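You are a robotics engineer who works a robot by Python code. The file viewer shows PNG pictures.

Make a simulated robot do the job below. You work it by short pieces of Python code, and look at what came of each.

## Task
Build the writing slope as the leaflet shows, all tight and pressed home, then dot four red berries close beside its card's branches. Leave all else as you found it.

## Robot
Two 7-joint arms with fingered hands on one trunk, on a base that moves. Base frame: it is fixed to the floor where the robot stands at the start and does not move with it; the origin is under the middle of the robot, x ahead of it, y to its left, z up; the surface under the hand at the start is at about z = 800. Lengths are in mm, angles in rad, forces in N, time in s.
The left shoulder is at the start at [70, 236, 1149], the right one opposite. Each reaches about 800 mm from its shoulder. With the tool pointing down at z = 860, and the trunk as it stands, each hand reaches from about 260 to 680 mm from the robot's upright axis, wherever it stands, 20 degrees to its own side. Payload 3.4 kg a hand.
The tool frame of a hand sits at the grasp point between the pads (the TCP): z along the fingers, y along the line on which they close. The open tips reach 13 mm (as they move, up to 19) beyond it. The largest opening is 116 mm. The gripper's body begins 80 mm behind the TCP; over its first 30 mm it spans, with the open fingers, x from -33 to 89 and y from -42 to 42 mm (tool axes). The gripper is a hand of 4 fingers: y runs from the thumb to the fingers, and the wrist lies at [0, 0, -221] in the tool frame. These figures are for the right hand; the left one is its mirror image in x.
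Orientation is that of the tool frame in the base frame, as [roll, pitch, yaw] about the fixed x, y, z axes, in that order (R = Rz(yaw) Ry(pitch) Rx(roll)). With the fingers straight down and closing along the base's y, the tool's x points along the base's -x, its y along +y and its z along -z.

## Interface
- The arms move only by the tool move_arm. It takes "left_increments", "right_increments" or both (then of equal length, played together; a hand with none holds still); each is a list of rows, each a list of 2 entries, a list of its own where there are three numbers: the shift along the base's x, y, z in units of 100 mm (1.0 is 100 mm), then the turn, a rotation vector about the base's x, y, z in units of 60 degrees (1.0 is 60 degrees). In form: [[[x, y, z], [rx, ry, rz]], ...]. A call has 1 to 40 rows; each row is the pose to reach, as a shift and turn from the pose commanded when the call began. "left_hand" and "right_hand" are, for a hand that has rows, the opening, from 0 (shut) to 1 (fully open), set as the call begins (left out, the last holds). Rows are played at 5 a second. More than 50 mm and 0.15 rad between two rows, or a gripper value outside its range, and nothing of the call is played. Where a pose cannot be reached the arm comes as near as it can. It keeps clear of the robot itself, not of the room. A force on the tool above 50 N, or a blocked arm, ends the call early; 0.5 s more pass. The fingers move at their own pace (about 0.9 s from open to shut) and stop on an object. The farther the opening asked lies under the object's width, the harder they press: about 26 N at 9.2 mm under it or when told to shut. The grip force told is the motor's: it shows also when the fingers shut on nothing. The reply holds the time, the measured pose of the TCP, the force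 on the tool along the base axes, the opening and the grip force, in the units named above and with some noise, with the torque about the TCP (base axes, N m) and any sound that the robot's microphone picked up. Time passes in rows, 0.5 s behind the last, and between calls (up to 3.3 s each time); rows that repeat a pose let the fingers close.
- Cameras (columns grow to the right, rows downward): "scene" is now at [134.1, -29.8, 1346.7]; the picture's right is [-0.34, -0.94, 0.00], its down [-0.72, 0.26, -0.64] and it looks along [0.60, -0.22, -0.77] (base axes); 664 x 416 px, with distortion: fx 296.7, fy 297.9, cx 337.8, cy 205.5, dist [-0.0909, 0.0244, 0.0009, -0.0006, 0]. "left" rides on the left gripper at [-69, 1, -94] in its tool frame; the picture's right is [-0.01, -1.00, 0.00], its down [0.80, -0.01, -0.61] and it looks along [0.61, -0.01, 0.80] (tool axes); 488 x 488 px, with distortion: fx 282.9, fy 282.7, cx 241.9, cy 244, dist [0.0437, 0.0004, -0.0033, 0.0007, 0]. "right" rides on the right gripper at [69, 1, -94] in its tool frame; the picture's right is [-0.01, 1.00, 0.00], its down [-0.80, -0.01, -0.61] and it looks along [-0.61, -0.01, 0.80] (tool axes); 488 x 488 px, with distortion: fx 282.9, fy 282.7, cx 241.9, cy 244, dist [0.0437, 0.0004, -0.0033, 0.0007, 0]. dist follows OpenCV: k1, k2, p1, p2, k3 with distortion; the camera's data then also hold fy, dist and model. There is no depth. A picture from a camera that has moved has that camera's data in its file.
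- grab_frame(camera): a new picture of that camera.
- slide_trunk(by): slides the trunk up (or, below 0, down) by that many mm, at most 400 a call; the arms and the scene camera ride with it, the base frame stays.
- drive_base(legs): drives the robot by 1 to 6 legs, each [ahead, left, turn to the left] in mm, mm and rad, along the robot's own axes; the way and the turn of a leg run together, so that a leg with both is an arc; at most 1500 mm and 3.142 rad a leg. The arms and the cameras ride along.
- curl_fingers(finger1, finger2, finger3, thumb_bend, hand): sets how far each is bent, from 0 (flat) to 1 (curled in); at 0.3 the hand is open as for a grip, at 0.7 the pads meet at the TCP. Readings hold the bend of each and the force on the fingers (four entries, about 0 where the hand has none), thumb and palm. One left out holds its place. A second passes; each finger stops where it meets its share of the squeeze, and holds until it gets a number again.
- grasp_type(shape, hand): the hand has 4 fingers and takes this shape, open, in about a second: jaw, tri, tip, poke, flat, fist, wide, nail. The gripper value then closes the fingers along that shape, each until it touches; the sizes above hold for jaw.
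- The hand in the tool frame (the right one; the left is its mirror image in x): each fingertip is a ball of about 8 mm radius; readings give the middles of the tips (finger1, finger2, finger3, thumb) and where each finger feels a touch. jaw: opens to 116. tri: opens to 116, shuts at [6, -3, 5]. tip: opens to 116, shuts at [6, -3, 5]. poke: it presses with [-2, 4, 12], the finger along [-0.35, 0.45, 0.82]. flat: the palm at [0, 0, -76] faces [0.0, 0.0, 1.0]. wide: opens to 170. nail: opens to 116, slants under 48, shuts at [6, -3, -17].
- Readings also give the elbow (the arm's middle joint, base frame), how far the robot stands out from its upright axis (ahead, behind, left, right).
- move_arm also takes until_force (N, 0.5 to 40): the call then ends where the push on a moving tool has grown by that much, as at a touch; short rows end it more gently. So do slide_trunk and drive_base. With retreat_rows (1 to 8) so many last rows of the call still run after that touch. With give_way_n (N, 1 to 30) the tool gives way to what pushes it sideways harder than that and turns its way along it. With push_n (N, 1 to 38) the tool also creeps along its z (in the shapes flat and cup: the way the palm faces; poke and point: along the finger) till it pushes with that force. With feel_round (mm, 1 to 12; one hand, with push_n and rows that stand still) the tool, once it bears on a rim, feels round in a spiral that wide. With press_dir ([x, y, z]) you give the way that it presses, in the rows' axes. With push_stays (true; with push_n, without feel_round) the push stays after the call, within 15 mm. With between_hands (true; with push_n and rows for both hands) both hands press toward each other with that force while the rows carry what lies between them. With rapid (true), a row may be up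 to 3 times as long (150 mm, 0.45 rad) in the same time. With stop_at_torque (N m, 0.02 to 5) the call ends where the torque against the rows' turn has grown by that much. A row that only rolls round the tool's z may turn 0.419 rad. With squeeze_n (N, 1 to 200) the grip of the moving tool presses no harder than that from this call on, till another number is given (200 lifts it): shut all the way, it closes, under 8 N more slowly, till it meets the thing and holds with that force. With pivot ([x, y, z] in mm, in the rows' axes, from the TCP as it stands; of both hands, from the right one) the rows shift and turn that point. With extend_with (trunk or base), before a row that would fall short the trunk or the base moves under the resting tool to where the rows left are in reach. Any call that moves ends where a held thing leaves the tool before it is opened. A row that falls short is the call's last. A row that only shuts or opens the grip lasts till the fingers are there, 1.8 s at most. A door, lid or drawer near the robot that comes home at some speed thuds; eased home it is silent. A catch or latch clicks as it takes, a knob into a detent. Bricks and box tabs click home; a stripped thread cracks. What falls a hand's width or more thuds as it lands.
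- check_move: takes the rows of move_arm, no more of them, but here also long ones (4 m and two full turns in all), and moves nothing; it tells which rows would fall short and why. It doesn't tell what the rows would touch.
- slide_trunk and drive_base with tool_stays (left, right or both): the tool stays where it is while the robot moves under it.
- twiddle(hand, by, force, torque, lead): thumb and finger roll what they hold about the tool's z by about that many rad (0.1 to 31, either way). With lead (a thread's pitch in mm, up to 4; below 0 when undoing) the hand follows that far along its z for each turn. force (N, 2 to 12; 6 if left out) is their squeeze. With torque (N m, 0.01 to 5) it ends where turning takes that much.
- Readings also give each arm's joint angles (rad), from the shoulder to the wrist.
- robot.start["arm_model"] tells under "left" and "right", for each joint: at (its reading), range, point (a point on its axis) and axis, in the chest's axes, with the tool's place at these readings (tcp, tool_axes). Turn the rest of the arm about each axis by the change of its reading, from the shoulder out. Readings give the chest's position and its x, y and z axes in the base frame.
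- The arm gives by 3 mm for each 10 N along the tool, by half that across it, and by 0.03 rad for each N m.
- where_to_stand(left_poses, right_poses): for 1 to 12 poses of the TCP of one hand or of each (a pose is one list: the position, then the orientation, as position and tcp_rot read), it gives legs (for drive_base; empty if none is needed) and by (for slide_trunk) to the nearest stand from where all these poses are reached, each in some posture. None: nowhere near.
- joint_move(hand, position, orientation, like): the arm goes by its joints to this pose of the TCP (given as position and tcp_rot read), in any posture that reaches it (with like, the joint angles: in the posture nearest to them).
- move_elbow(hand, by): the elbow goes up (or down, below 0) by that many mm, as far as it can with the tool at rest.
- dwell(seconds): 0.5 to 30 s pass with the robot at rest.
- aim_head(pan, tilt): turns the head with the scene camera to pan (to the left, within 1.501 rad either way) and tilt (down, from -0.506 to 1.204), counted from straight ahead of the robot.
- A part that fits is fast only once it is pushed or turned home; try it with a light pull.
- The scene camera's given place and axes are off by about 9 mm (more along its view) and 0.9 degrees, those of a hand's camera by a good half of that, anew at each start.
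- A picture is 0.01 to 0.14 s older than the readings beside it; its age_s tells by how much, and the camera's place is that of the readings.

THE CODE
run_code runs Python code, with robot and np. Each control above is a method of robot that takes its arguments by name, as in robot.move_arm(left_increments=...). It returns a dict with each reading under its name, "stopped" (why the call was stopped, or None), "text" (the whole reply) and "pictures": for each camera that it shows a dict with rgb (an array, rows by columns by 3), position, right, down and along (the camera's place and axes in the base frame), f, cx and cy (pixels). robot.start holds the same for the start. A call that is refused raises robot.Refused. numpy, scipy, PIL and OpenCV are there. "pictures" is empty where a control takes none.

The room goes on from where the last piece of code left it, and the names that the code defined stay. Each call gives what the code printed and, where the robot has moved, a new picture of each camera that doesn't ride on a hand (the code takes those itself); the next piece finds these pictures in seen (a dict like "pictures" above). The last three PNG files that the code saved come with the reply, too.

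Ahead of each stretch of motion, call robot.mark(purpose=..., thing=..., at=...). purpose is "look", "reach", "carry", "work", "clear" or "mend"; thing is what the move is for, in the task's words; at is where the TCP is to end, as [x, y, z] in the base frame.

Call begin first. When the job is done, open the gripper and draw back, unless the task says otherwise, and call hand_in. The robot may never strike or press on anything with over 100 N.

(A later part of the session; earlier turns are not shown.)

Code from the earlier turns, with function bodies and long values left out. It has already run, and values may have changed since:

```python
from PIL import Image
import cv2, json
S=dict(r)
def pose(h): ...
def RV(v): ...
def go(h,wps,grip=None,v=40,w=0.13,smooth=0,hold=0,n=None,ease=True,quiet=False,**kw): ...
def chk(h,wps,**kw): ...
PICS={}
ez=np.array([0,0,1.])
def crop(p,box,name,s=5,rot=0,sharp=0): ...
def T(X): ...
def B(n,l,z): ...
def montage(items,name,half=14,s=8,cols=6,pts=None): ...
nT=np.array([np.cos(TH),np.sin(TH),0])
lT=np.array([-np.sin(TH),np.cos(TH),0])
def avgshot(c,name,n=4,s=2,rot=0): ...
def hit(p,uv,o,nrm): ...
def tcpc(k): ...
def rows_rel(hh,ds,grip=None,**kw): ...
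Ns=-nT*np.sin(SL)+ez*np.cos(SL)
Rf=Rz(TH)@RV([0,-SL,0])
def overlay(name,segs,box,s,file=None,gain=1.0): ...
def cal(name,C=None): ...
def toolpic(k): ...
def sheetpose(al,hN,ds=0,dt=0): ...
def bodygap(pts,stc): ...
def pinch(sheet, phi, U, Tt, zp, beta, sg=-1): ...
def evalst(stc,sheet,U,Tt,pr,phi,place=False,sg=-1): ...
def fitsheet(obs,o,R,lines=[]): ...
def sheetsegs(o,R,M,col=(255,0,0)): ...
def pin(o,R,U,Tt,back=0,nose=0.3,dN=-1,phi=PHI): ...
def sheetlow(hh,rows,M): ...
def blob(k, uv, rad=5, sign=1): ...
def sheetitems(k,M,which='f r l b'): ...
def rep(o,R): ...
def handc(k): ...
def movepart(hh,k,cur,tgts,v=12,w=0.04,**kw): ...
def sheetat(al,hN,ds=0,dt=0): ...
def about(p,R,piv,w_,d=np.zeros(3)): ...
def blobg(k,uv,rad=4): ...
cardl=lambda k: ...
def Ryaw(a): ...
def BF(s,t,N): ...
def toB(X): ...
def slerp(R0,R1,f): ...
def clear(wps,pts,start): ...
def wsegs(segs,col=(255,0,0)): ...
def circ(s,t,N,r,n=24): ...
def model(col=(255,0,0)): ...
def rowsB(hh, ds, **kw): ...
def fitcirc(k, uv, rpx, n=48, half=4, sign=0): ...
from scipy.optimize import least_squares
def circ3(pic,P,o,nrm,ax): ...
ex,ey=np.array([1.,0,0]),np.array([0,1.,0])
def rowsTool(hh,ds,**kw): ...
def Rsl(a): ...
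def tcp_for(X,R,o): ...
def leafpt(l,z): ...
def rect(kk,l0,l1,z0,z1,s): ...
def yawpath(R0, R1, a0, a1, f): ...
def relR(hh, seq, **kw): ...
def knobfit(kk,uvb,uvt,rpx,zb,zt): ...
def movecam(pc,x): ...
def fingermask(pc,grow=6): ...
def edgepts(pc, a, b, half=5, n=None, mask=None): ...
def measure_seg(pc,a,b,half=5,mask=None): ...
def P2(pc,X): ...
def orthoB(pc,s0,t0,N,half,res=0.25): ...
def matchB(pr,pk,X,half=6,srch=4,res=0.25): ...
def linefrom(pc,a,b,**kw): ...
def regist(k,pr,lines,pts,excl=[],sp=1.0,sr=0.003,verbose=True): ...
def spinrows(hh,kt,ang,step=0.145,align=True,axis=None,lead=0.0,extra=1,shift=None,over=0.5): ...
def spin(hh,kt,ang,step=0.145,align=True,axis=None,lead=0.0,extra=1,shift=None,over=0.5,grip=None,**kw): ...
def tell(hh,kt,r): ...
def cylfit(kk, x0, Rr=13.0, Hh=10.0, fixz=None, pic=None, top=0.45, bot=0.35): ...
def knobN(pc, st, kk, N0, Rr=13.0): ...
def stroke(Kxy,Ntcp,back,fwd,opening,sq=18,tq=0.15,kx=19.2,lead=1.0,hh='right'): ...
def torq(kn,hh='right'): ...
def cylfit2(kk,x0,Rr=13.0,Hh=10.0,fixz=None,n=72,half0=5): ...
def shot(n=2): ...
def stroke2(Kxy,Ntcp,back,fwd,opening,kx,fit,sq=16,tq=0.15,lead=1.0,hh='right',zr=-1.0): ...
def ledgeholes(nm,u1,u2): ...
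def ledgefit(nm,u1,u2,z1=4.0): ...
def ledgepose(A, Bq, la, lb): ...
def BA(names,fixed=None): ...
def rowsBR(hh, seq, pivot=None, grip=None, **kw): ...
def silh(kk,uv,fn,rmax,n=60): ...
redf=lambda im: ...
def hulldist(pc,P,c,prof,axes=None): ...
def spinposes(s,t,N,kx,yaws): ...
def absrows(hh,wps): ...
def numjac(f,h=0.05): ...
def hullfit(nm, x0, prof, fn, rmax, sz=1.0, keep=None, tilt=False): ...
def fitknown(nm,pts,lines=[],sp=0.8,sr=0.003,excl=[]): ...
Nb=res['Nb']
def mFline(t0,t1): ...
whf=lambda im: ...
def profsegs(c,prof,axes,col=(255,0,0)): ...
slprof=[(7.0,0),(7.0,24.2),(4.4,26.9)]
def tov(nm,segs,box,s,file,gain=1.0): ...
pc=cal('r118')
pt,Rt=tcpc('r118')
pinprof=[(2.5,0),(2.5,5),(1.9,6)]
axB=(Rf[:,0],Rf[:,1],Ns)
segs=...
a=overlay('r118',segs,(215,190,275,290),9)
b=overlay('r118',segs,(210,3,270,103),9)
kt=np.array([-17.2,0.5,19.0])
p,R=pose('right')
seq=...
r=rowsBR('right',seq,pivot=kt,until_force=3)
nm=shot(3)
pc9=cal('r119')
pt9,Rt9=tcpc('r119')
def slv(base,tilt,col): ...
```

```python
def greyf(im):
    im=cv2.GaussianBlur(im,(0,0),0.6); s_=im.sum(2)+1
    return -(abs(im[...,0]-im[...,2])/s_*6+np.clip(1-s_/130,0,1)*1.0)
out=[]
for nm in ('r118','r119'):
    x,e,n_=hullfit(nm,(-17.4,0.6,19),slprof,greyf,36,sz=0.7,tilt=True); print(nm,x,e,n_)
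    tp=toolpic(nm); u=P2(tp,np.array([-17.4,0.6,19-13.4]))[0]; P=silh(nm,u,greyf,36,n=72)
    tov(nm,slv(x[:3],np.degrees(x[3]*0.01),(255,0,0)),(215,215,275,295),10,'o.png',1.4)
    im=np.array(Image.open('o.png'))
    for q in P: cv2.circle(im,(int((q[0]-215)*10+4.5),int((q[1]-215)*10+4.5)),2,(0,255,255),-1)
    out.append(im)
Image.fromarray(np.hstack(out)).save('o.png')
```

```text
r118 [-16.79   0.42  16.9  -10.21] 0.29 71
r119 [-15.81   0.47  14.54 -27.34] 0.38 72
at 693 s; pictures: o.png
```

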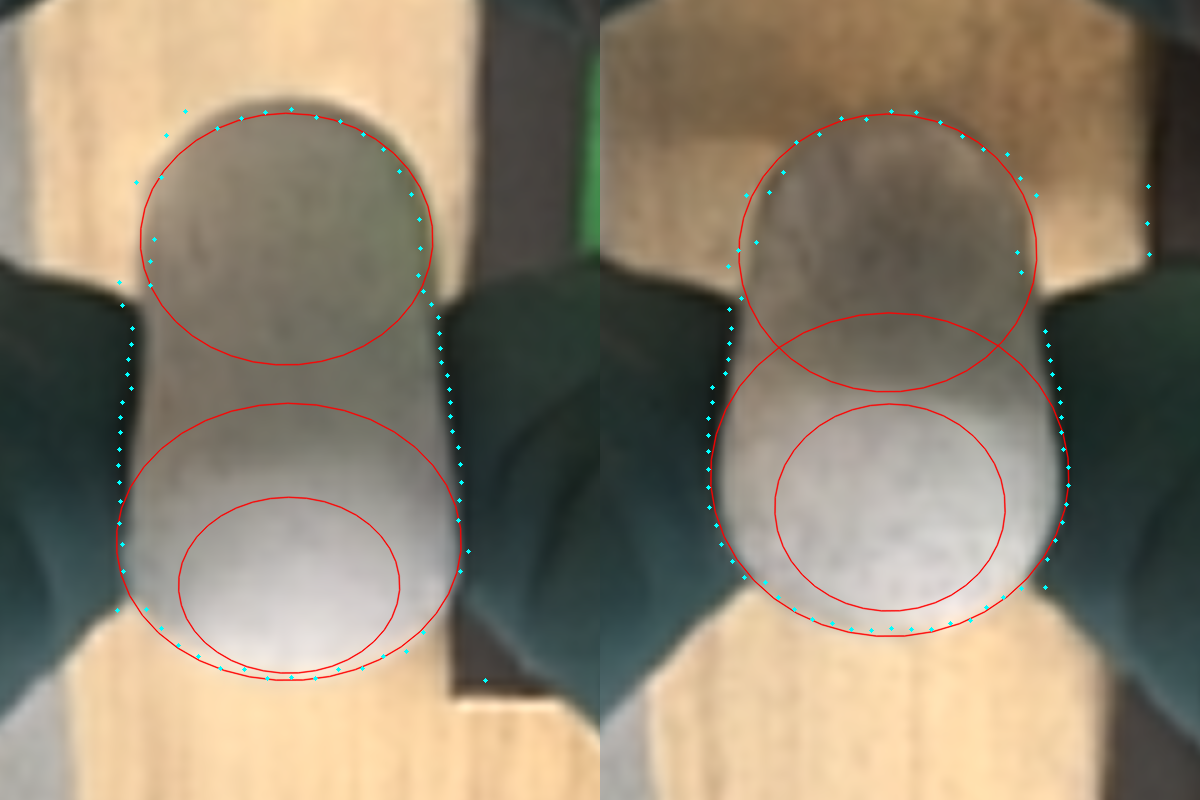

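```python
def slvrows(nm,xp,L,tilt,y=0.5,zp=4.6):
    Rm=RV(np.array([0,np.radians(tilt),0])); base=np.array([xp,y,zp])+Rm@ez*L
    X=np.concatenate([np.array(q[1]) for q in profsegs(base,slprof,(Rm@ex,Rm@ey,-Rm@ez))]); uv=P2(toolpic(nm),X)
    return uv[:,1].min(),uv[:,1].max(),base
def colprof(nm,u0,v0,v1):
    im=cal(nm)['rgb'][v0:v1,u0-2:u0+3].mean(1); return [(v0+i,tuple(im[i].round().astype(int).tolist())) for i in range(len(im))]
for nm in ('r117','r118','r119'):
    print(nm,colprof(nm,244,222,229)); print('   ',colprof(nm,244,275,287))
for xp in (-17.2,-16.6):
  for L in (14.4,12,10):
    for tl in (0,-3,-6,-9,-12):
        a,b,base=slvrows('r119',xp,L,tl); print(xp,L,tl,round(a,1),round(b,1),base.round(1))
```

```text
r117 [(222, (115, 99, 76)), (223, (111, 95, 72)), (224, (109, 91, 67)), (225, (164, 145, 118)), (226, (197, 178, 149)), (227, (198, 180, 151)), (228, (199, 183, 153))]
    [(275, (137, 133, 131)), (276, (141, 137, 134)), (277, (144, 139, 137)), (278, (148, 142, 140)), (279, (152, 146, 143)), (280, (153, 147, 144)), (281, (153, 147, 143)), (282, (150, 144, 137)), (283, (108, 101, 93)), (284, (63, 57, 48)), (285, (58, 52, 43)), (286, (57, 52, 42))]
r118 [(222, (173, 150, 118)), (223, (170, 149, 120)), (224, (153, 136, 113)), (225, (106, 94, 77)), (226, (96, 88, 75)), (227, (98, 91, 79)), (228, (98, 93, 81))]
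    [(275, (153, 150, 149)), (276, (156, 153, 151)), (277, (159, 155, 154)), (278, (163, 159, 157)), (279, (165, 161, 159)), (280, (167, 162, 158)), (281, (173, 166, 157)), (282, (177, 164, 147)), (283, (177, 158, 133)), (284, (181, 159, 127)), (285, (182, 158, 124)), (286, (184, 160, 125))]
r119 [(222, (101, 80, 54)), (223, (99, 79, 55)), (224, (94, 75, 52)), (225, (87, 71, 50)), (226, (88, 73, 56)), (227, (85, 72, 57)), (228, (88, 76, 62))]
    [(275, (159, 154, 151)), (276, (161, 156, 150)), (277, (161, 153, 143)), (278, (162, 149, 131)), (279, (173, 154, 128)), (280, (179, 157, 127)), (281, (181, 158, 126)), (282, (178, 155, 123)), (283, (180, 157, 125)), (284, (180, 156, 124)), (285, (180, 156, 124)), (286, (179, 155, 123))]
-17.2 14.4 0 224.8 283.1 [-17.2   0.5  19. ]
-17.2 14.4 -3 225.8 282.6 [-18.    0.5  19. ]
-17.2 14.4 -6 226.8 282.2 [-18.7   0.5  18.9]
-17.2 14.4 -9 227.9 281.8 [-19.5   0.5  18.8]
-17.2 14.4 -12 229.0 281.3 [-20.2   0.5  18.7]
-17.2 12 0 227.7 287.3 [-17.2   0.5  16.6]
-17.2 12 -3 228.4 286.4 [-17.8   0.5  16.6]
-17.2 12 -6 229.2 285.8 [-18.5   0.5  16.5]
-17.2 12 -9 230.0 285.2 [-19.1   0.5  16.5]
-17.2 12 -12 230.9 284.4 [-19.7   0.5  16.3]
-17.2 10 0 230.2 290.8 [-17.2   0.5  14.6]
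-17.2 10 -3 230.7 289.7 [-17.7   0.5  14.6]
-17.2 10 -6 231.3 289.0 [-18.2   0.5  14.5]
-17.2 10 -9 231.9 288.1 [-18.8   0.5  14.5]
-17.2 10 -12 232.6 287.2 [-19.3   0.5  14.4]
-16.6 14.4 0 223.8 282.1 [-16.6   0.5  19. ]
-16.6 14.4 -3 224.7 281.6 [-17.4   0.5  19. ]
-16.6 14.4 -6 225.7 281.2 [-18.1   0.5  18.9]
-16.6 14.4 -9 226.8 280.8 [-18.9   0.5  18.8]
-16.6 14.4 -12 228.0 280.3 [-19.6   0.5  18.7]
-16.6 12 0 226.6 286.2 [-16.6   0.5  16.6]
-16.6 12 -3 227.4 285.4 [-17.2   0.5  16.6]
-16.6 12 -6 228.1 284.8 [-17.9   0.5  16.5]
-16.6 12 -9 229.0 284.2 [-18.5   0.5  16.5]
-16.6 12 -12 229.9 283.4 [-19.1   0.5  16.3]
-16.6 10 0 229.1 289.8 [-16.6   0.5  14.6]
-16.6 10 -3 229.6 288.7 [-17.1   0.5  14.6]
-16.6 10 -6 230.2 288.0 [-17.6   0.5  14.5]
-16.6 10 -9 230.9 287.1 [-18.2   0.5  14.5]
-16.6 10 -12 231.6 286.1 [-18.7   0.5  14.4]
at 693 s; pictures: none, as the robot has not moved
```

```python
robot.mark(purpose='work',thing='white sleeve onto the left back pin',at=[float(v) for v in tcp_for(BF(100,35.3,Nb),Rsl(-90),kt)])
r=rowsBR('right',[(0,1,0),(0,2.0,0),(0,2.0,0),(0,2.0,0)],pivot=kt)
print(S['right_touch'],[l for l in r['text'].split('\n') if 'mean' in l])
nm=shot(3); crop(cal(nm),(190,190,300,300),'c.png',s=8)
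print(colprof(nm,244,220,229)); print('   ',colprof(nm,244,275,287))
p_,R_=tcpc(nm); print(toB(p_+R_@kt).round(1))
```

```text
t 694 yaw -90 q7 1.646 at [99.  34.3  4.6] F [-0.  -0.8 -0.2] Mk [0.026 0.009 0.018] ff [0.0, 10.7, 10.6, 0.0, 0.1, 0.1] open 3.8 None
[None, [-17.6, 7.8, 3.6], [-17.5, -5.6, 5.0], None] ['left_mean force: [0.01, -0.13, 0.08]', 'right_mean force: [0.3, -0.35, -0.67]']
[(220, (97, 76, 52)), (221, (86, 68, 45)), (222, (78, 60, 40)), (223, (74, 58, 39)), (224, (86, 72, 55)), (225, (81, 70, 56)), (226, (75, 66, 55)), (227, (75, 67, 58)), (228, (73, 67, 57))]
    [(275, (152, 149, 146)), (276, (153, 149, 145)), (277, (158, 153, 146)), (278, (159, 151, 139)), (279, (166, 152, 133)), (280, (167, 148, 123)), (281, (169, 149, 120)), (282, (170, 149, 118)), (283, (172, 150, 119)), (284, (172, 149, 118)), (285, (172, 149, 118)), (286, (172, 149, 118))]
[99.1 35.   5.5]
at 694 s; pictures: scene, r120.png, c.png
```

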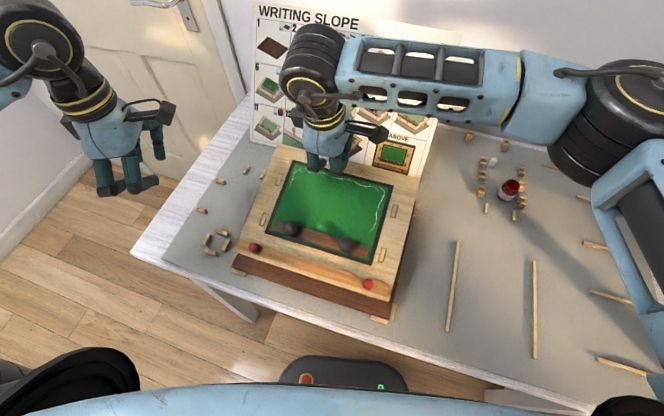

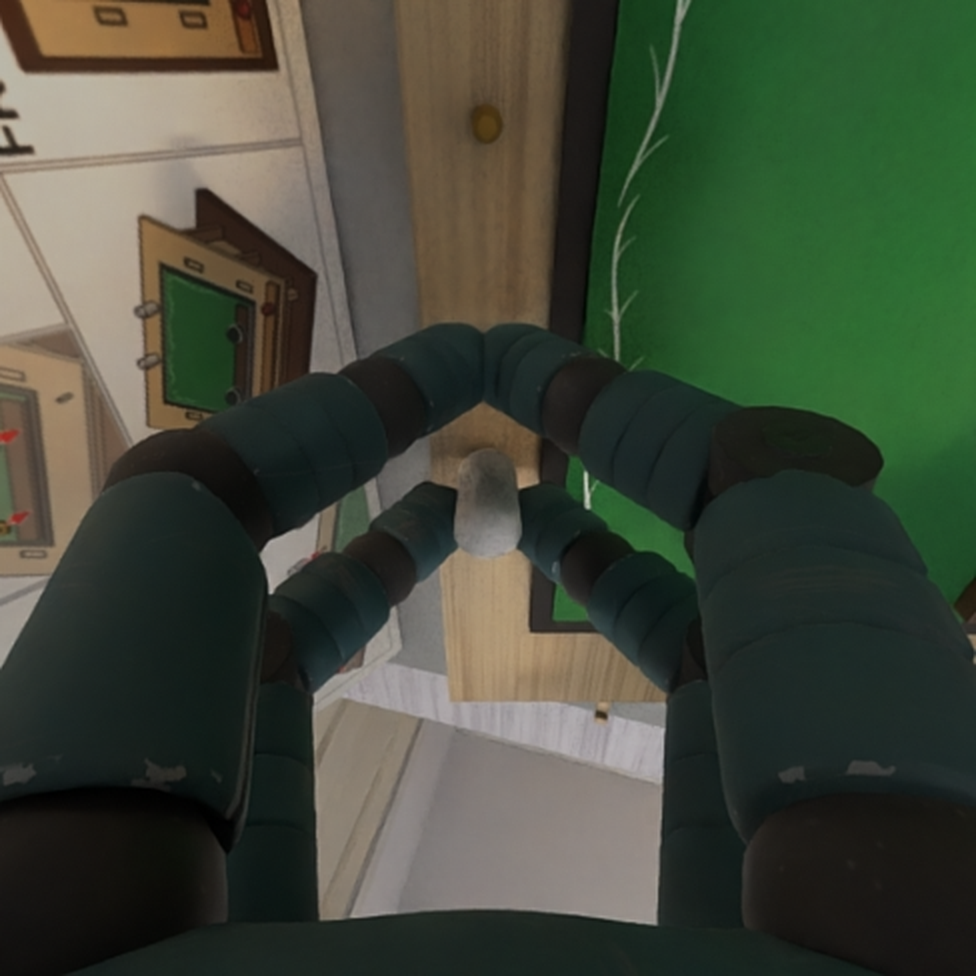

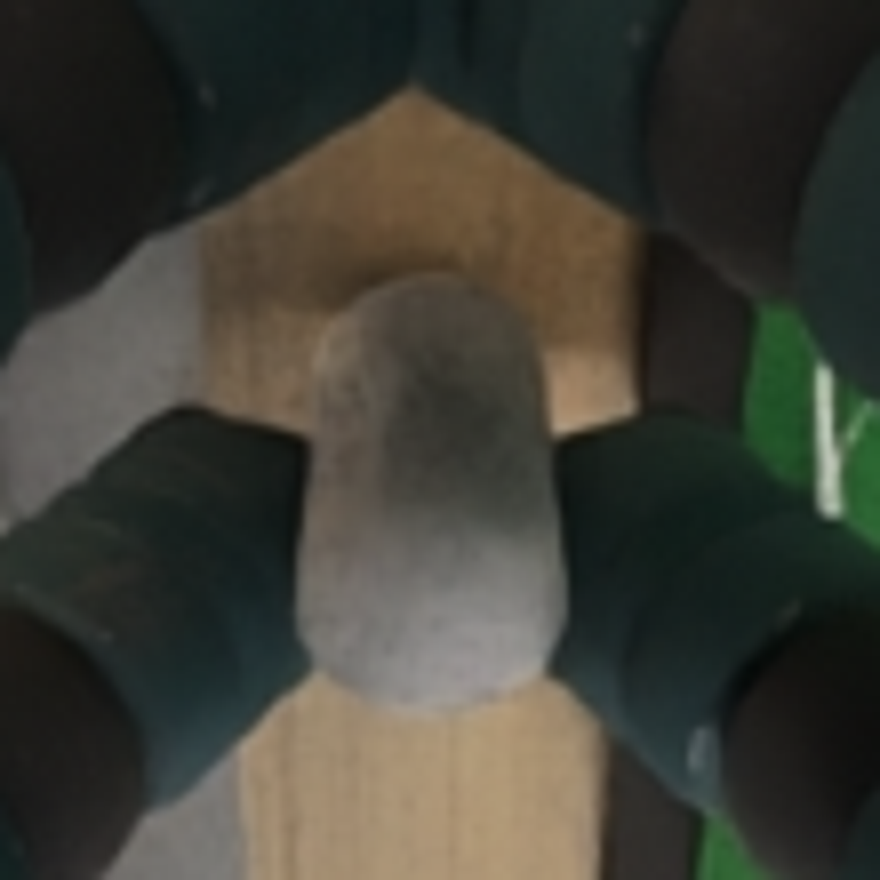

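```python
r=rowsBR('right',[(0,0,0)]*7,pivot=kt,push_n=12,squeeze_n=20,grip=0.0)
print(S['right_touch'],[l for l in r['text'].split('\n') if 'mean' in l or 'push' in l])
nm=shot(3); crop(cal(nm),(190,190,300,300),'c.png',s=8)
print(colprof(nm,244,220,231)); print('   ',colprof(nm,244,275,290))
p_,R_=tcpc(nm); print(toB(p_+R_@kt).round(1))
```

```text
t 696 yaw -90 q7 1.639 at [98.6 35.5  0.5] F [0.3 0.5 7.8] Mk [-0.062  0.004 -0.006] ff [0.1, 20.6, 20.2, 0.0, 0.0, 0.0] open 3.8 None
['heard: snap']
[None, [-17.5, 7.0, 4.3], [-17.5, -6.0, 4.0], None] ['left_mean force: [-0.01, -0.17, -0.13]', 'right_mean force: [-2.06, -0.03, 5.49]']
[(220, (105, 85, 59)), (221, (104, 84, 58)), (222, (99, 80, 55)), (223, (101, 81, 58)), (224, (99, 81, 61)), (225, (87, 73, 56)), (226, (83, 72, 58)), (227, (82, 72, 59)), (228, (82, 73, 61)), (229, (81, 72, 60)), (230, (78, 68, 57))]
    [(275, (159, 156, 155)), (276, (159, 156, 155)), (277, (160, 156, 155)), (278, (161, 156, 155)), (279, (166, 160, 158)), (280, (173, 165, 160)), (281, (177, 165, 153)), (282, (167, 150, 130)), (283, (172, 152, 126)), (284, (173, 152, 123)), (285, (174, 152, 122)), (286, (174, 152, 122)), (287, (174, 152, 122)), (288, (173, 150, 121)), (289, (172, 150, 122))]
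[100.7  36.4  -0.1]
at 696 s; pictures: scene, r121.png, c.png
```

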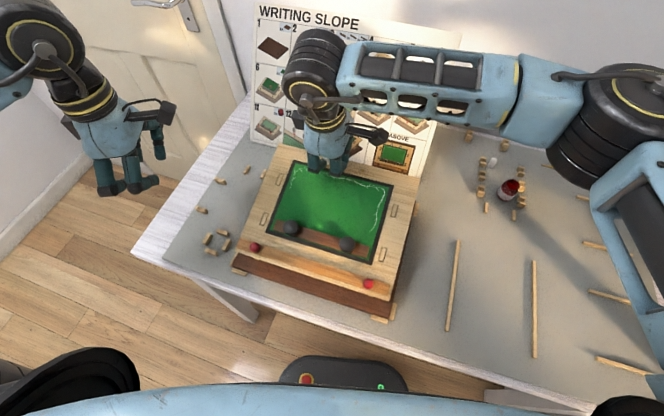

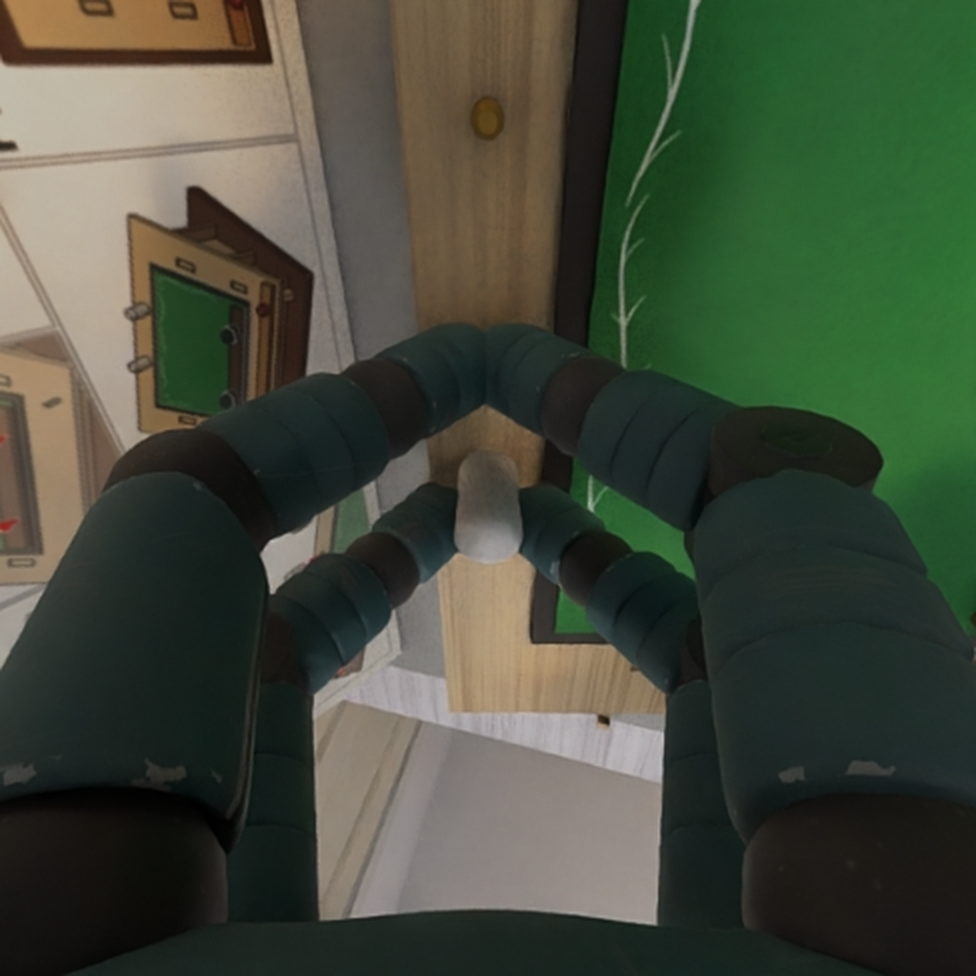

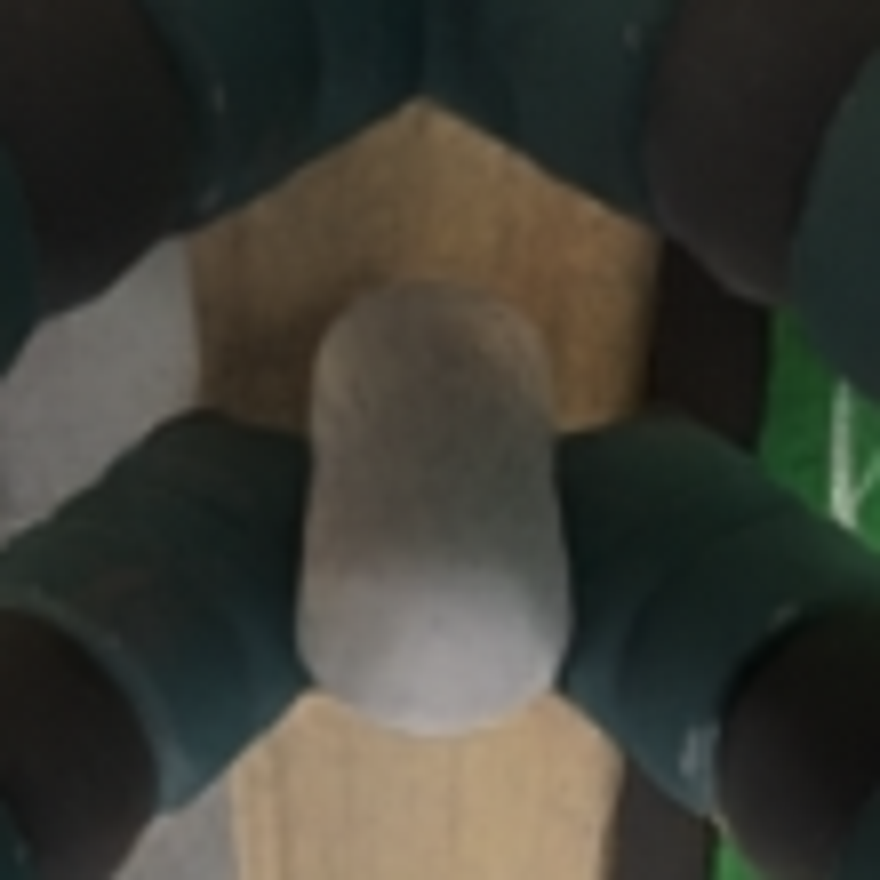

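```python
r=rowsBR('right',[(0,0,0)]*4,pivot=kt,push_n=12)
f0=(Rf.T@np.array(S['right_wrist_force']))[2]
d=f0*0.3+1.6
r=rowsBR('right',[(0,0,d*0.5),(0,0,d),(0,0,d),(0,0,d)],pivot=kt)
print([l for l in r['text'].split('\n') if 'mean' in l or 'push' in l])
```

```text
t 697 yaw -90 q7 1.639 at [98.8 36.8 -1.1] F [ 0.   1.7 11.3] Mk [-0.107  0.001  0.01 ] ff [0.0, 20.8, 21.3, 0.0, 0.1, 0.1] open 3.9 None
t 698 yaw -90 q7 1.644 at [99.6 34.8  0.3] F [1.2 1.7 1. ] Mk [-0.092 -0.019  0.023] ff [0.0, 19.0, 20.1, 0.0, 0.0, 0.1] open 3.8 None
['left_mean force: [0.16, 0.2, 0.25]', 'right_mean force: [-0.73, 1.48, 1.67]']
at 698 s; pictures: scene
```

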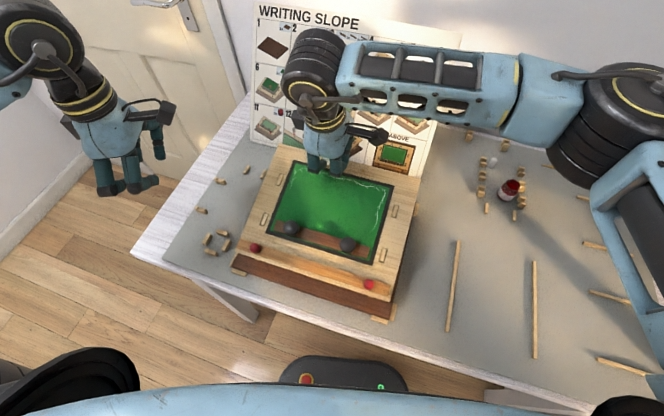

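```python
r=rowsBR('right',[(0,0,1.0),(0,0,2.0),(0,0,2.0),(0,0,2.0)],pivot=kt)
print([l for l in r['text'].split('\n') if 'mean' in l or 'push' in l])
nm=shot(3); crop(cal(nm),(190,190,300,300),'c.png',s=8)
print(colprof(nm,244,220,231)); print('   ',colprof(nm,244,275,290))
```

```text
t 698 yaw -90 q7 1.642 at [99.5 34.8  0.7] F [-1.7  1.  -1.7] Mk [-0.067 -0.024 -0.008] ff [0.0, 18.9, 18.3, 0.1, 0.0, 0.1] open 3.8 None
['left_mean force: [-0.03, -0.48, -0.11]', 'right_mean force: [0.37, 1.04, -1.65]']
[(220, (104, 84, 60)), (221, (103, 83, 60)), (222, (97, 79, 57)), (223, (101, 85, 65)), (224, (99, 85, 68)), (225, (92, 80, 65)), (226, (89, 79, 65)), (227, (89, 80, 67)), (228, (89, 80, 67)), (229, (86, 77, 66)), (230, (83, 74, 64))]
    [(275, (167, 163, 159)), (276, (170, 165, 160)), (277, (172, 167, 161)), (278, (176, 169, 160)), (279, (181, 171, 156)), (280, (177, 163, 141)), (281, (172, 153, 126)), (282, (176, 155, 125)), (283, (180, 158, 126)), (284, (179, 156, 124)), (285, (180, 157, 125)), (286, (179, 156, 125)), (287, (179, 156, 125)), (288, (178, 154, 124)), (289, (177, 154, 124))]
at 698 s; pictures: scene, r122.png, c.png
```

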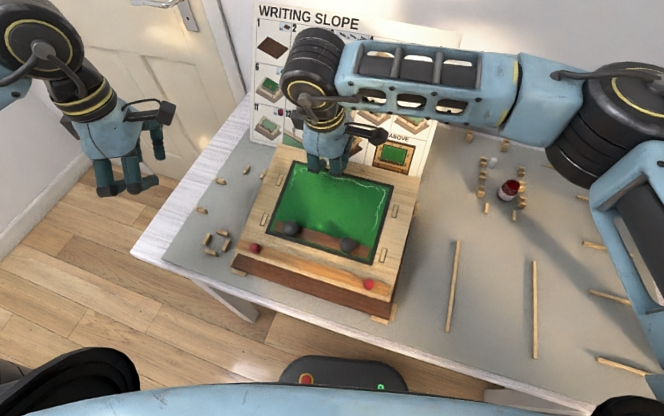

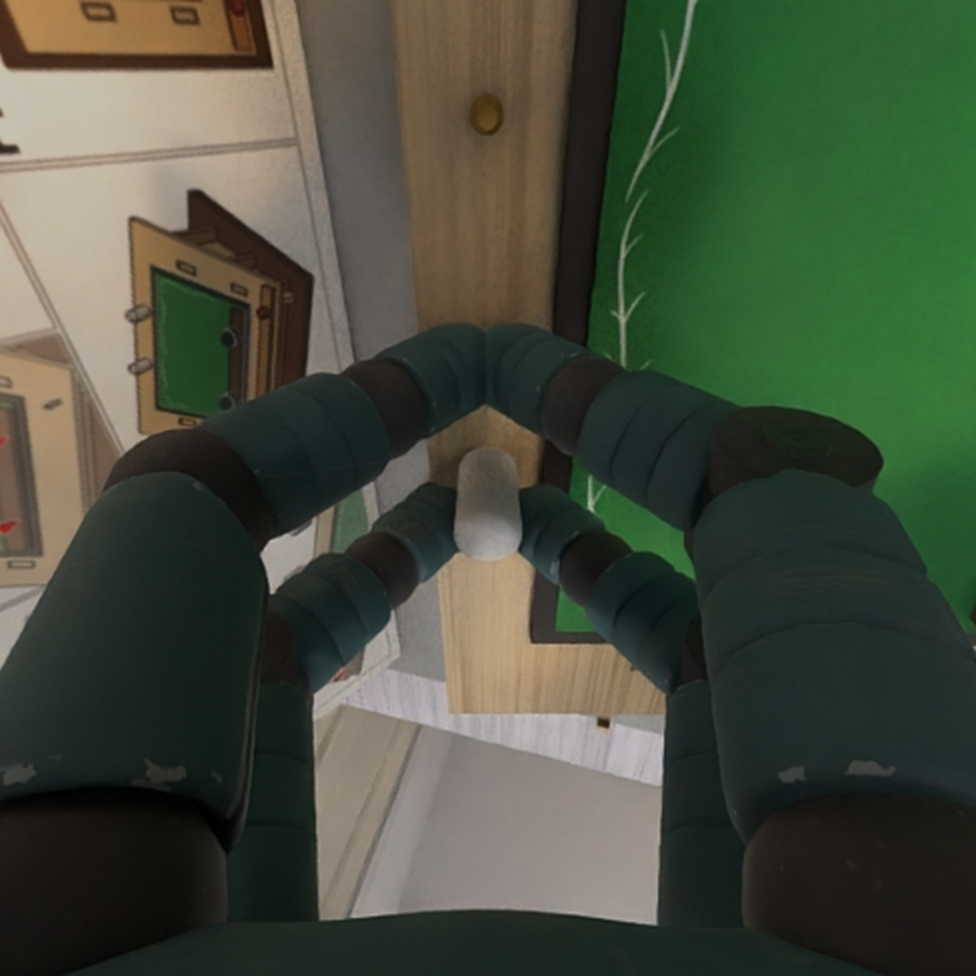

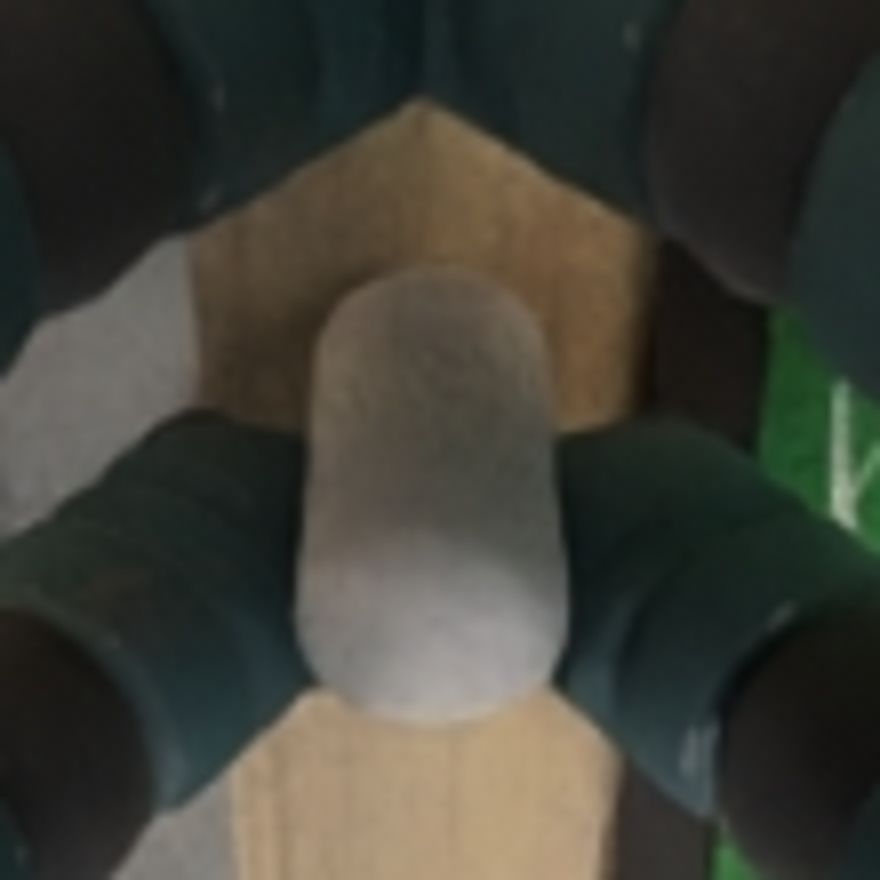

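```python
avgshot('scene','s69',n=6)
def boxsegs(n0,n1,l0,l1,z,col): return [(col,[B(n0,l0,z),B(n1,l0,z),B(n1,l1,z),B(n0,l1,z),B(n0,l0,z)])]
segs=profsegs(B(740.4,-22.3,809),slprof,(nT,lT,ez))+boxsegs(720,760,-69,-51,815,(0,255,255))+boxsegs(720,760,6,24,815,(255,0,255))
overlay('s69',segs,(455,125,565,225),9,'o.png')
print([k for k in PICS if k[0]=='r'][-14:])
Image.fromarray(np.hstack([cal(k)['rgb'] for k in ('r114','r115')]).clip(0,255).astype('uint8')).resize((488*3,732),Image.LANCZOS).save('v1.png')
```

```text
['r109', 'r110', 'r111', 'r112', 'r113', 'r114', 'r115', 'r116', 'r117', 'r118', 'r119', 'r120', 'r121', 'r122']
at 698 s; pictures: s69.png, o.png, v1.png
```

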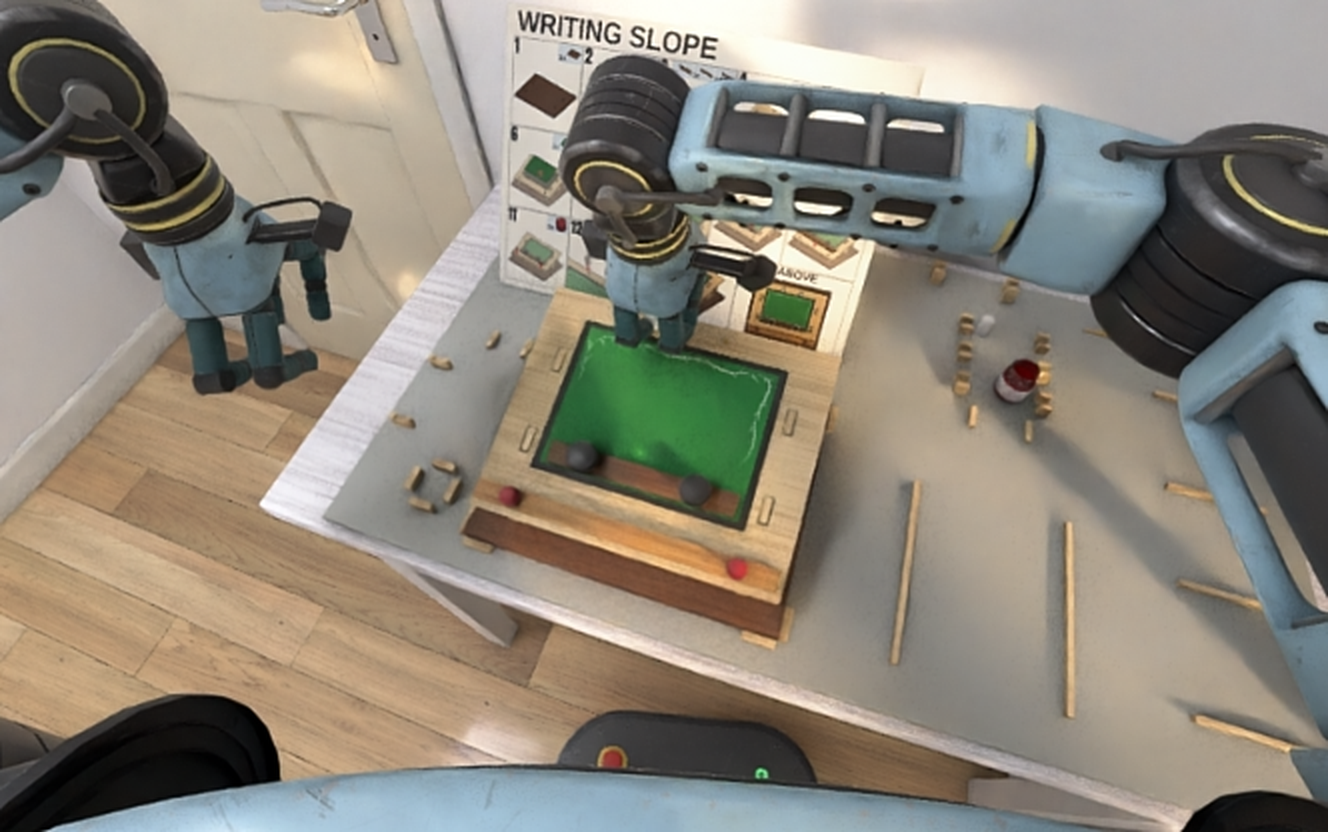

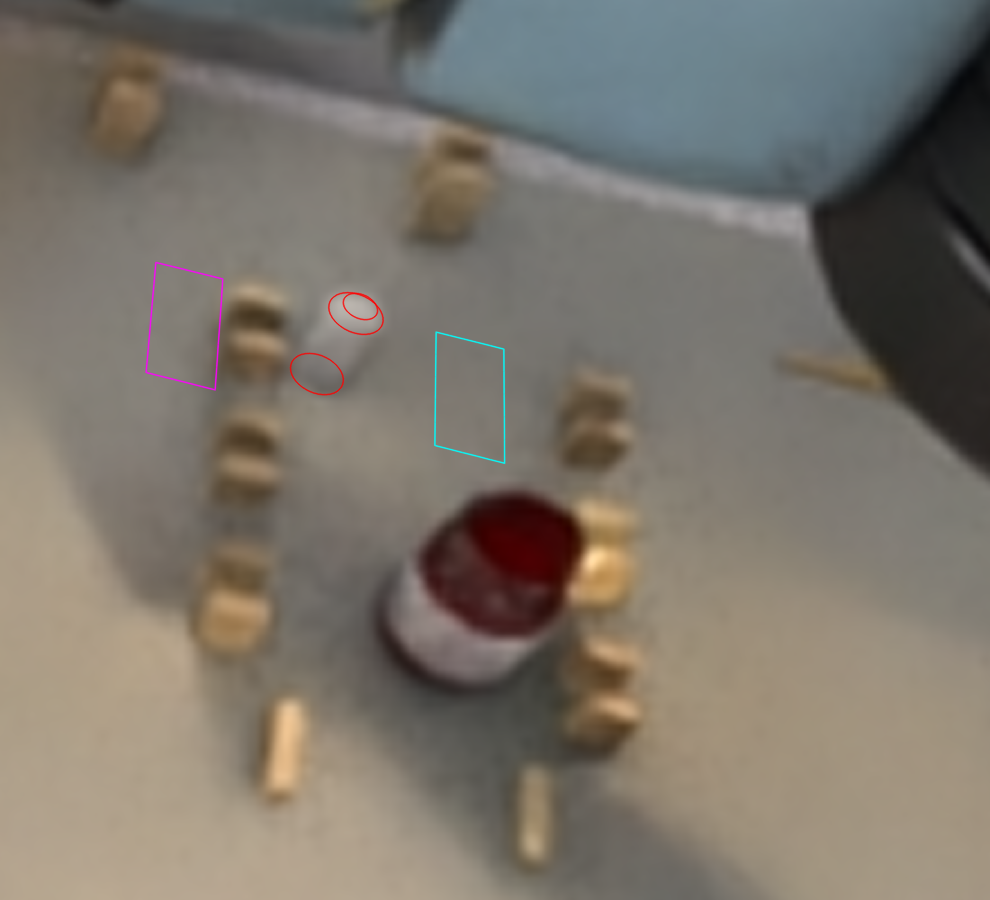

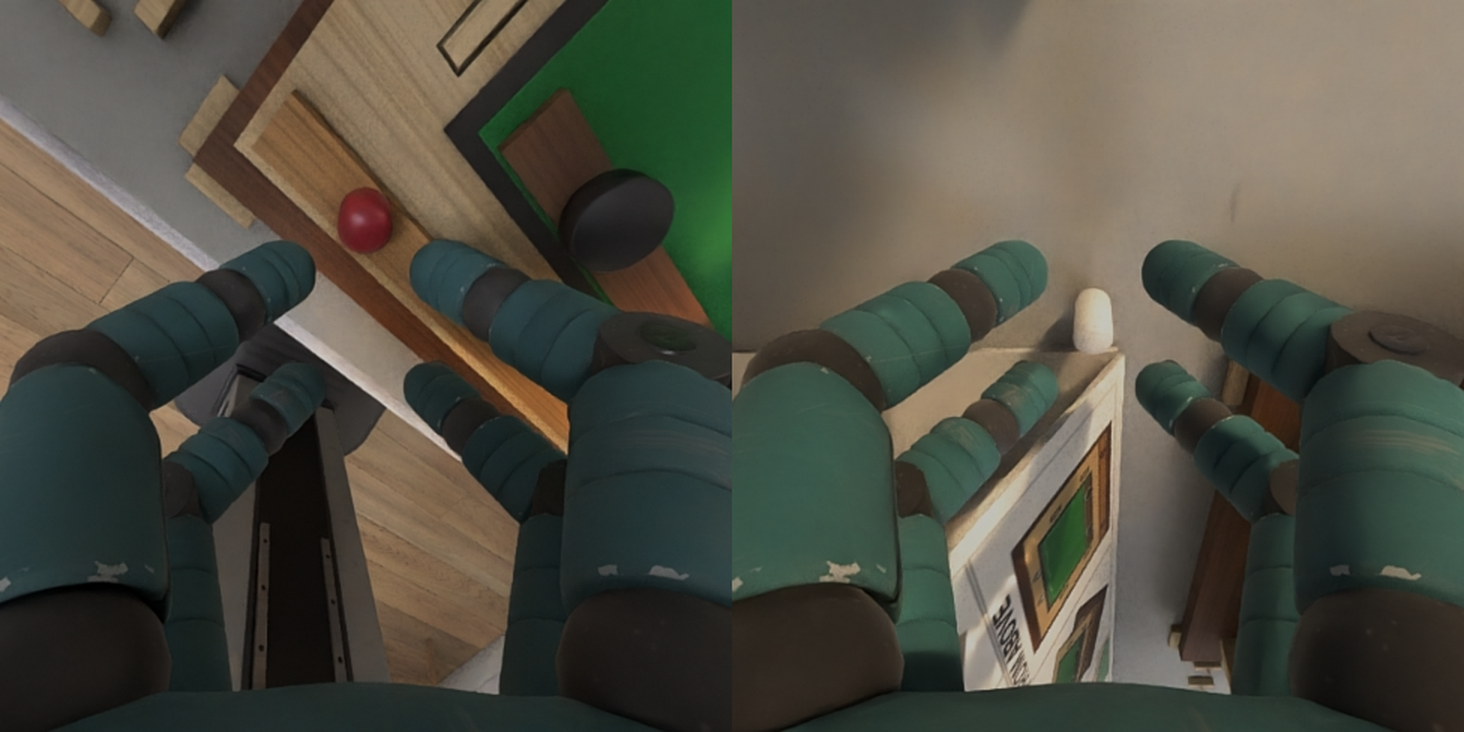

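```python
p0,R0=pose('right'); R1=Ryaw(-90)
k0=np.array([-18.7,0,19.0])
pg=tcp_for(B(740.4,-22.3,810.5),R1,k0); ph=pg+ez*30
print(T(pg))
wps=[(p0+Ns*15,R0),(p0+Ns*48,R0),(B(560,170,990),slerp(R0,R1,0.3)),(B(640,60,960),slerp(R0,R1,0.8)),(B(735,-38,900),R1),(ph,R1)]
r=chk('right',wps+[(pg,R1)],v=40,smooth=1)
if 'every row' in r['text']:
    robot.mark(purpose='clear',thing='white sleeve',at=[float(v) for v in p0+Ns*48])
    r=rowsBR('right',[(0,0,-0.7),(0,0,-0.7)],grip=0.19)
    print(S['right_fingertips'])
    robot.mark(purpose='reach',thing='second white sleeve',at=[float(v) for v in pg])
    r=go('right',wps,v=40,smooth=1,hold=2)
    nm=shot(4); print(nm); crop(cal(nm),(170,140,320,290),'c.png',s=6)
```

```text
[740.4 -41.  829.5]
15 rows: every row is in reach
right fingertips at the last pose, as now bent (base frame): [[730.0, 106.0, 826.0], [715.0, 142.0, 825.0], [736.0, 147.0, 825.0], [739.0, 108.0, 826.0]]
t 700 yaw -90 q7 1.644 at [99.3 16.3 18.4] F [-0.2 -0.8  1.6] Mk [-0.002 -0.019  0.011] ff [0.1, 0.1, 0.0, 0.0, 0.1, 0.0] open 22.6 None
[[18.9, 18.8, 5.6], [-18.6, 19.1, 4.2], [-18.4, -19.0, 4.1], [18.9, -18.7, 5.4]]
right p [730.7, 128.3, 860.6] rot [-3.139, 0.003, -1.342] F [0.0, 0.6, 0.2] M [0.0, 0.0, -0.02] open 22.5 grip 0.0 
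   ff [0.1, 0.0, 0.1, 0.0, 0.2, 0.1] q [1.429, 0.675, -1.546, 0.976, -1.623, 1.452, 0.529] elb [487.5, -62.3, 1119.9]
  > left_mean force: [0.0, 0.07, 0.03]
  > right_mean force: [0.23, 0.09, -0.14]
  > right joints allow a turn about the tool's z of: [2.443, -3.491]
r123
at 704 s; pictures: scene, r123.png, c.png
```

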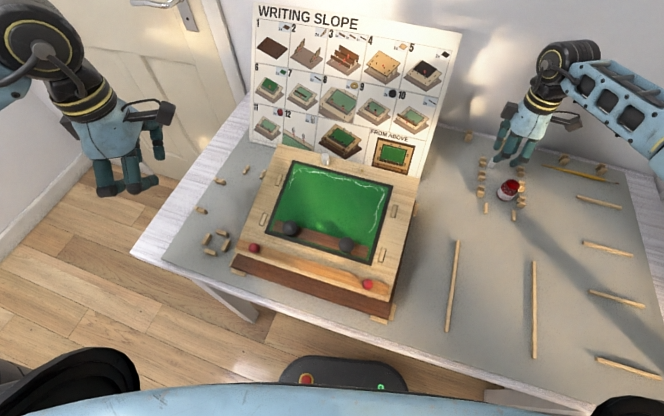

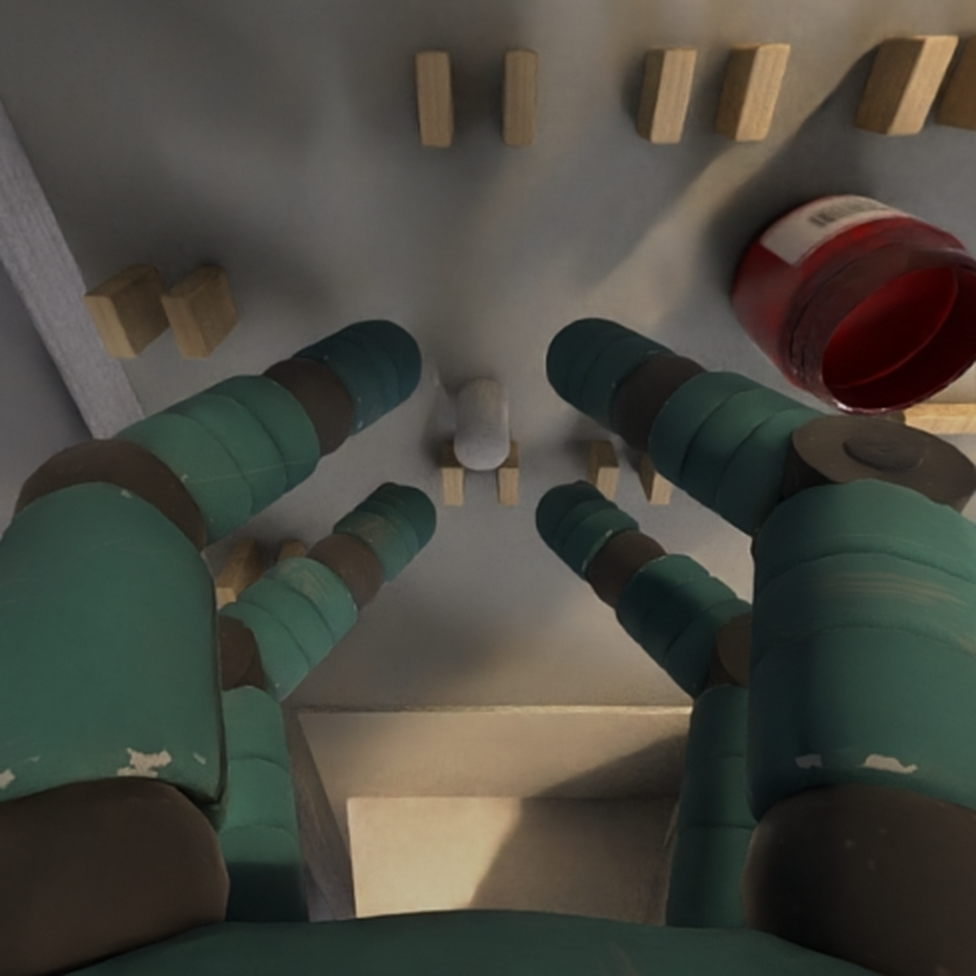

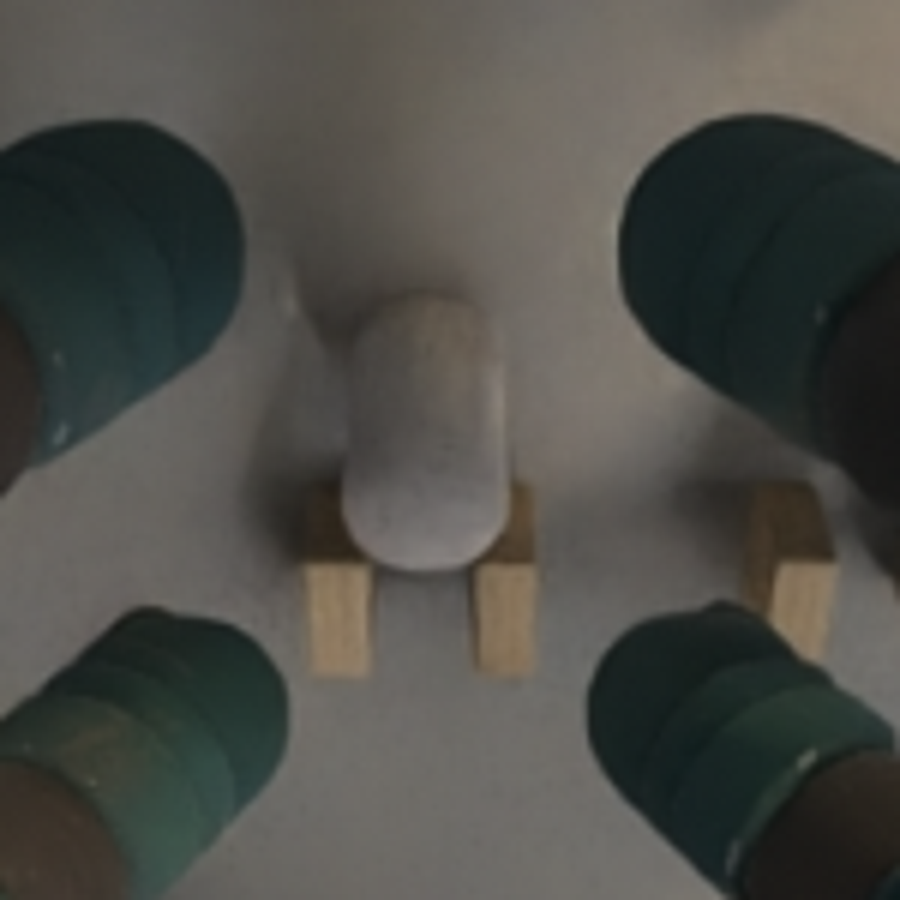

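```python
tp=toolpic('r123')
def ext(nm,base,prof=slprof):
    X=np.concatenate([np.array(q[1]) for q in profsegs(np.array(base,float),prof,(ex,ey,-ez))]); uv=P2(toolpic(nm),X)
    return np.array([uv[:,1].min(),uv[:,1].max(),(uv[:,0].min()+uv[:,0].max())/2])
print(colprof('r123',241,186,193)); print(colprof('r123',241,231,239))
im=cal('r123')['rgb']; print(im[221:226,224:232].mean(0).round().tolist(),im[221:226,251:259].mean(0).round().tolist())
for z in (50,51.4,53):
    s_=least_squares(lambda x:ext('r123',(x[0],x[1],z))-np.array([188.8,234.7,240.9]),[-18,0],diff_step=None,jac=numjac(lambda x:ext('r123',(x[0],x[1],z))))
    print(z,s_.x.round(2),s_.fun.round(2))
p_,R_=tcpc('r123'); print(T(p_))
print('block top near edge',T(hit(cal('r123'),(226,233.5),B(0,0,824),ez)).round(1),T(hit(cal('r123'),(254,233.5),B(0,0,824),ez)).round(1))
```

```text
[(186, (81, 76, 68)), (187, (79, 74, 66)), (188, (73, 67, 59)), (189, (77, 70, 62)), (190, (85, 77, 68)), (191, (89, 81, 71)), (192, (91, 83, 73))]
[(231, (128, 124, 121)), (232, (130, 125, 123)), (233, (132, 127, 125)), (234, (120, 115, 113)), (235, (83, 80, 76)), (236, (74, 72, 68)), (237, (81, 79, 75)), (238, (86, 84, 81))]
[[44.0, 37.0, 28.0], [43.0, 36.0, 27.0], [50.0, 44.0, 36.0], [85.0, 79.0, 73.0], [93.0, 87.0, 84.0], [93.0, 87.0, 85.0], [96.0, 91.0, 89.0], [98.0, 94.0, 92.0]] [[116.0, 112.0, 109.0], [118.0, 113.0, 109.0], [124.0, 117.0, 110.0], [117.0, 108.0, 95.0], [87.0, 74.0, 57.0], [84.0, 68.0, 48.0], [89.0, 73.0, 53.0], [95.0, 81.0, 65.0]]
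50 [-13.98  -0.66] [-0.29  0.3  -0.  ]
51.4 [-14.82  -0.67] [-0.04  0.05 -0.  ]
53 [-15.79  -0.68] [ 0.23 -0.24  0.  ]
[741.454 -36.469 860.861]
block top near edge [750.7  -8.3 824. ] [735.   -8.1 824. ]
at 704 s; pictures: none, as the robot has not moved
```

```python
r=rows_rel('right',[(0.9,-3.3,-8),(0.9,-3.3,-18),(0.9,-3.3,-27),(0.9,-3.3,-31.5),(0.9,-3.3,-31.5)],until_force=4)
nm=shot(4); crop(cal(nm),(190,190,300,300),'c.png',s=8)
print(nm,colprof(nm,243,220,231)); print('   ',colprof(nm,243,277,290))
p_,R_=tcpc(nm); print(T(p_)); print(ext(nm,(-18.2,0.2,20)))
```

```text
right p [732.2, 126.1, 827.9] rot [-3.139, 0.003, -1.342] F [0.3, 0.7, 0.0] M [-0.02, 0.01, 0.02] open 22.5 grip 0.1 
   ff [0.0, 0.1, 0.0, 0.1, 0.0, 0.1] q [1.375, 0.653, -1.553, 0.925, -1.63, 1.391, 0.501] elb [487.6, -56.5, 1103.7]
  > right joints allow a turn about the tool's z of: [2.443, -3.491]
   T [741.8 -41.2 827.9] F(T) [0.4 0.6 0. ] M(T) [-0.02  0.01  0.02]
r124 [(220, (60, 59, 58)), (221, (56, 55, 54)), (222, (50, 49, 49)), (223, (47, 46, 45)), (224, (43, 42, 40)), (225, (41, 39, 38)), (226, (36, 34, 32)), (227, (42, 40, 36)), (228, (51, 48, 44)), (229, (55, 51, 47)), (230, (54, 51, 47))]
    [(277, (131, 127, 126)), (278, (134, 129, 128)), (279, (136, 131, 130)), (280, (137, 132, 131)), (281, (136, 131, 131)), (282, (136, 131, 131)), (283, (135, 130, 131)), (284, (126, 123, 122)), (285, (112, 109, 108)), (286, (111, 109, 107)), (287, (110, 109, 107)), (288, (108, 107, 105)), (289, (109, 107, 105))]
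[741.902 -41.609 827.286]
[225.433 283.054 242.877]
at 706 s; pictures: scene, r124.png, c.png
```

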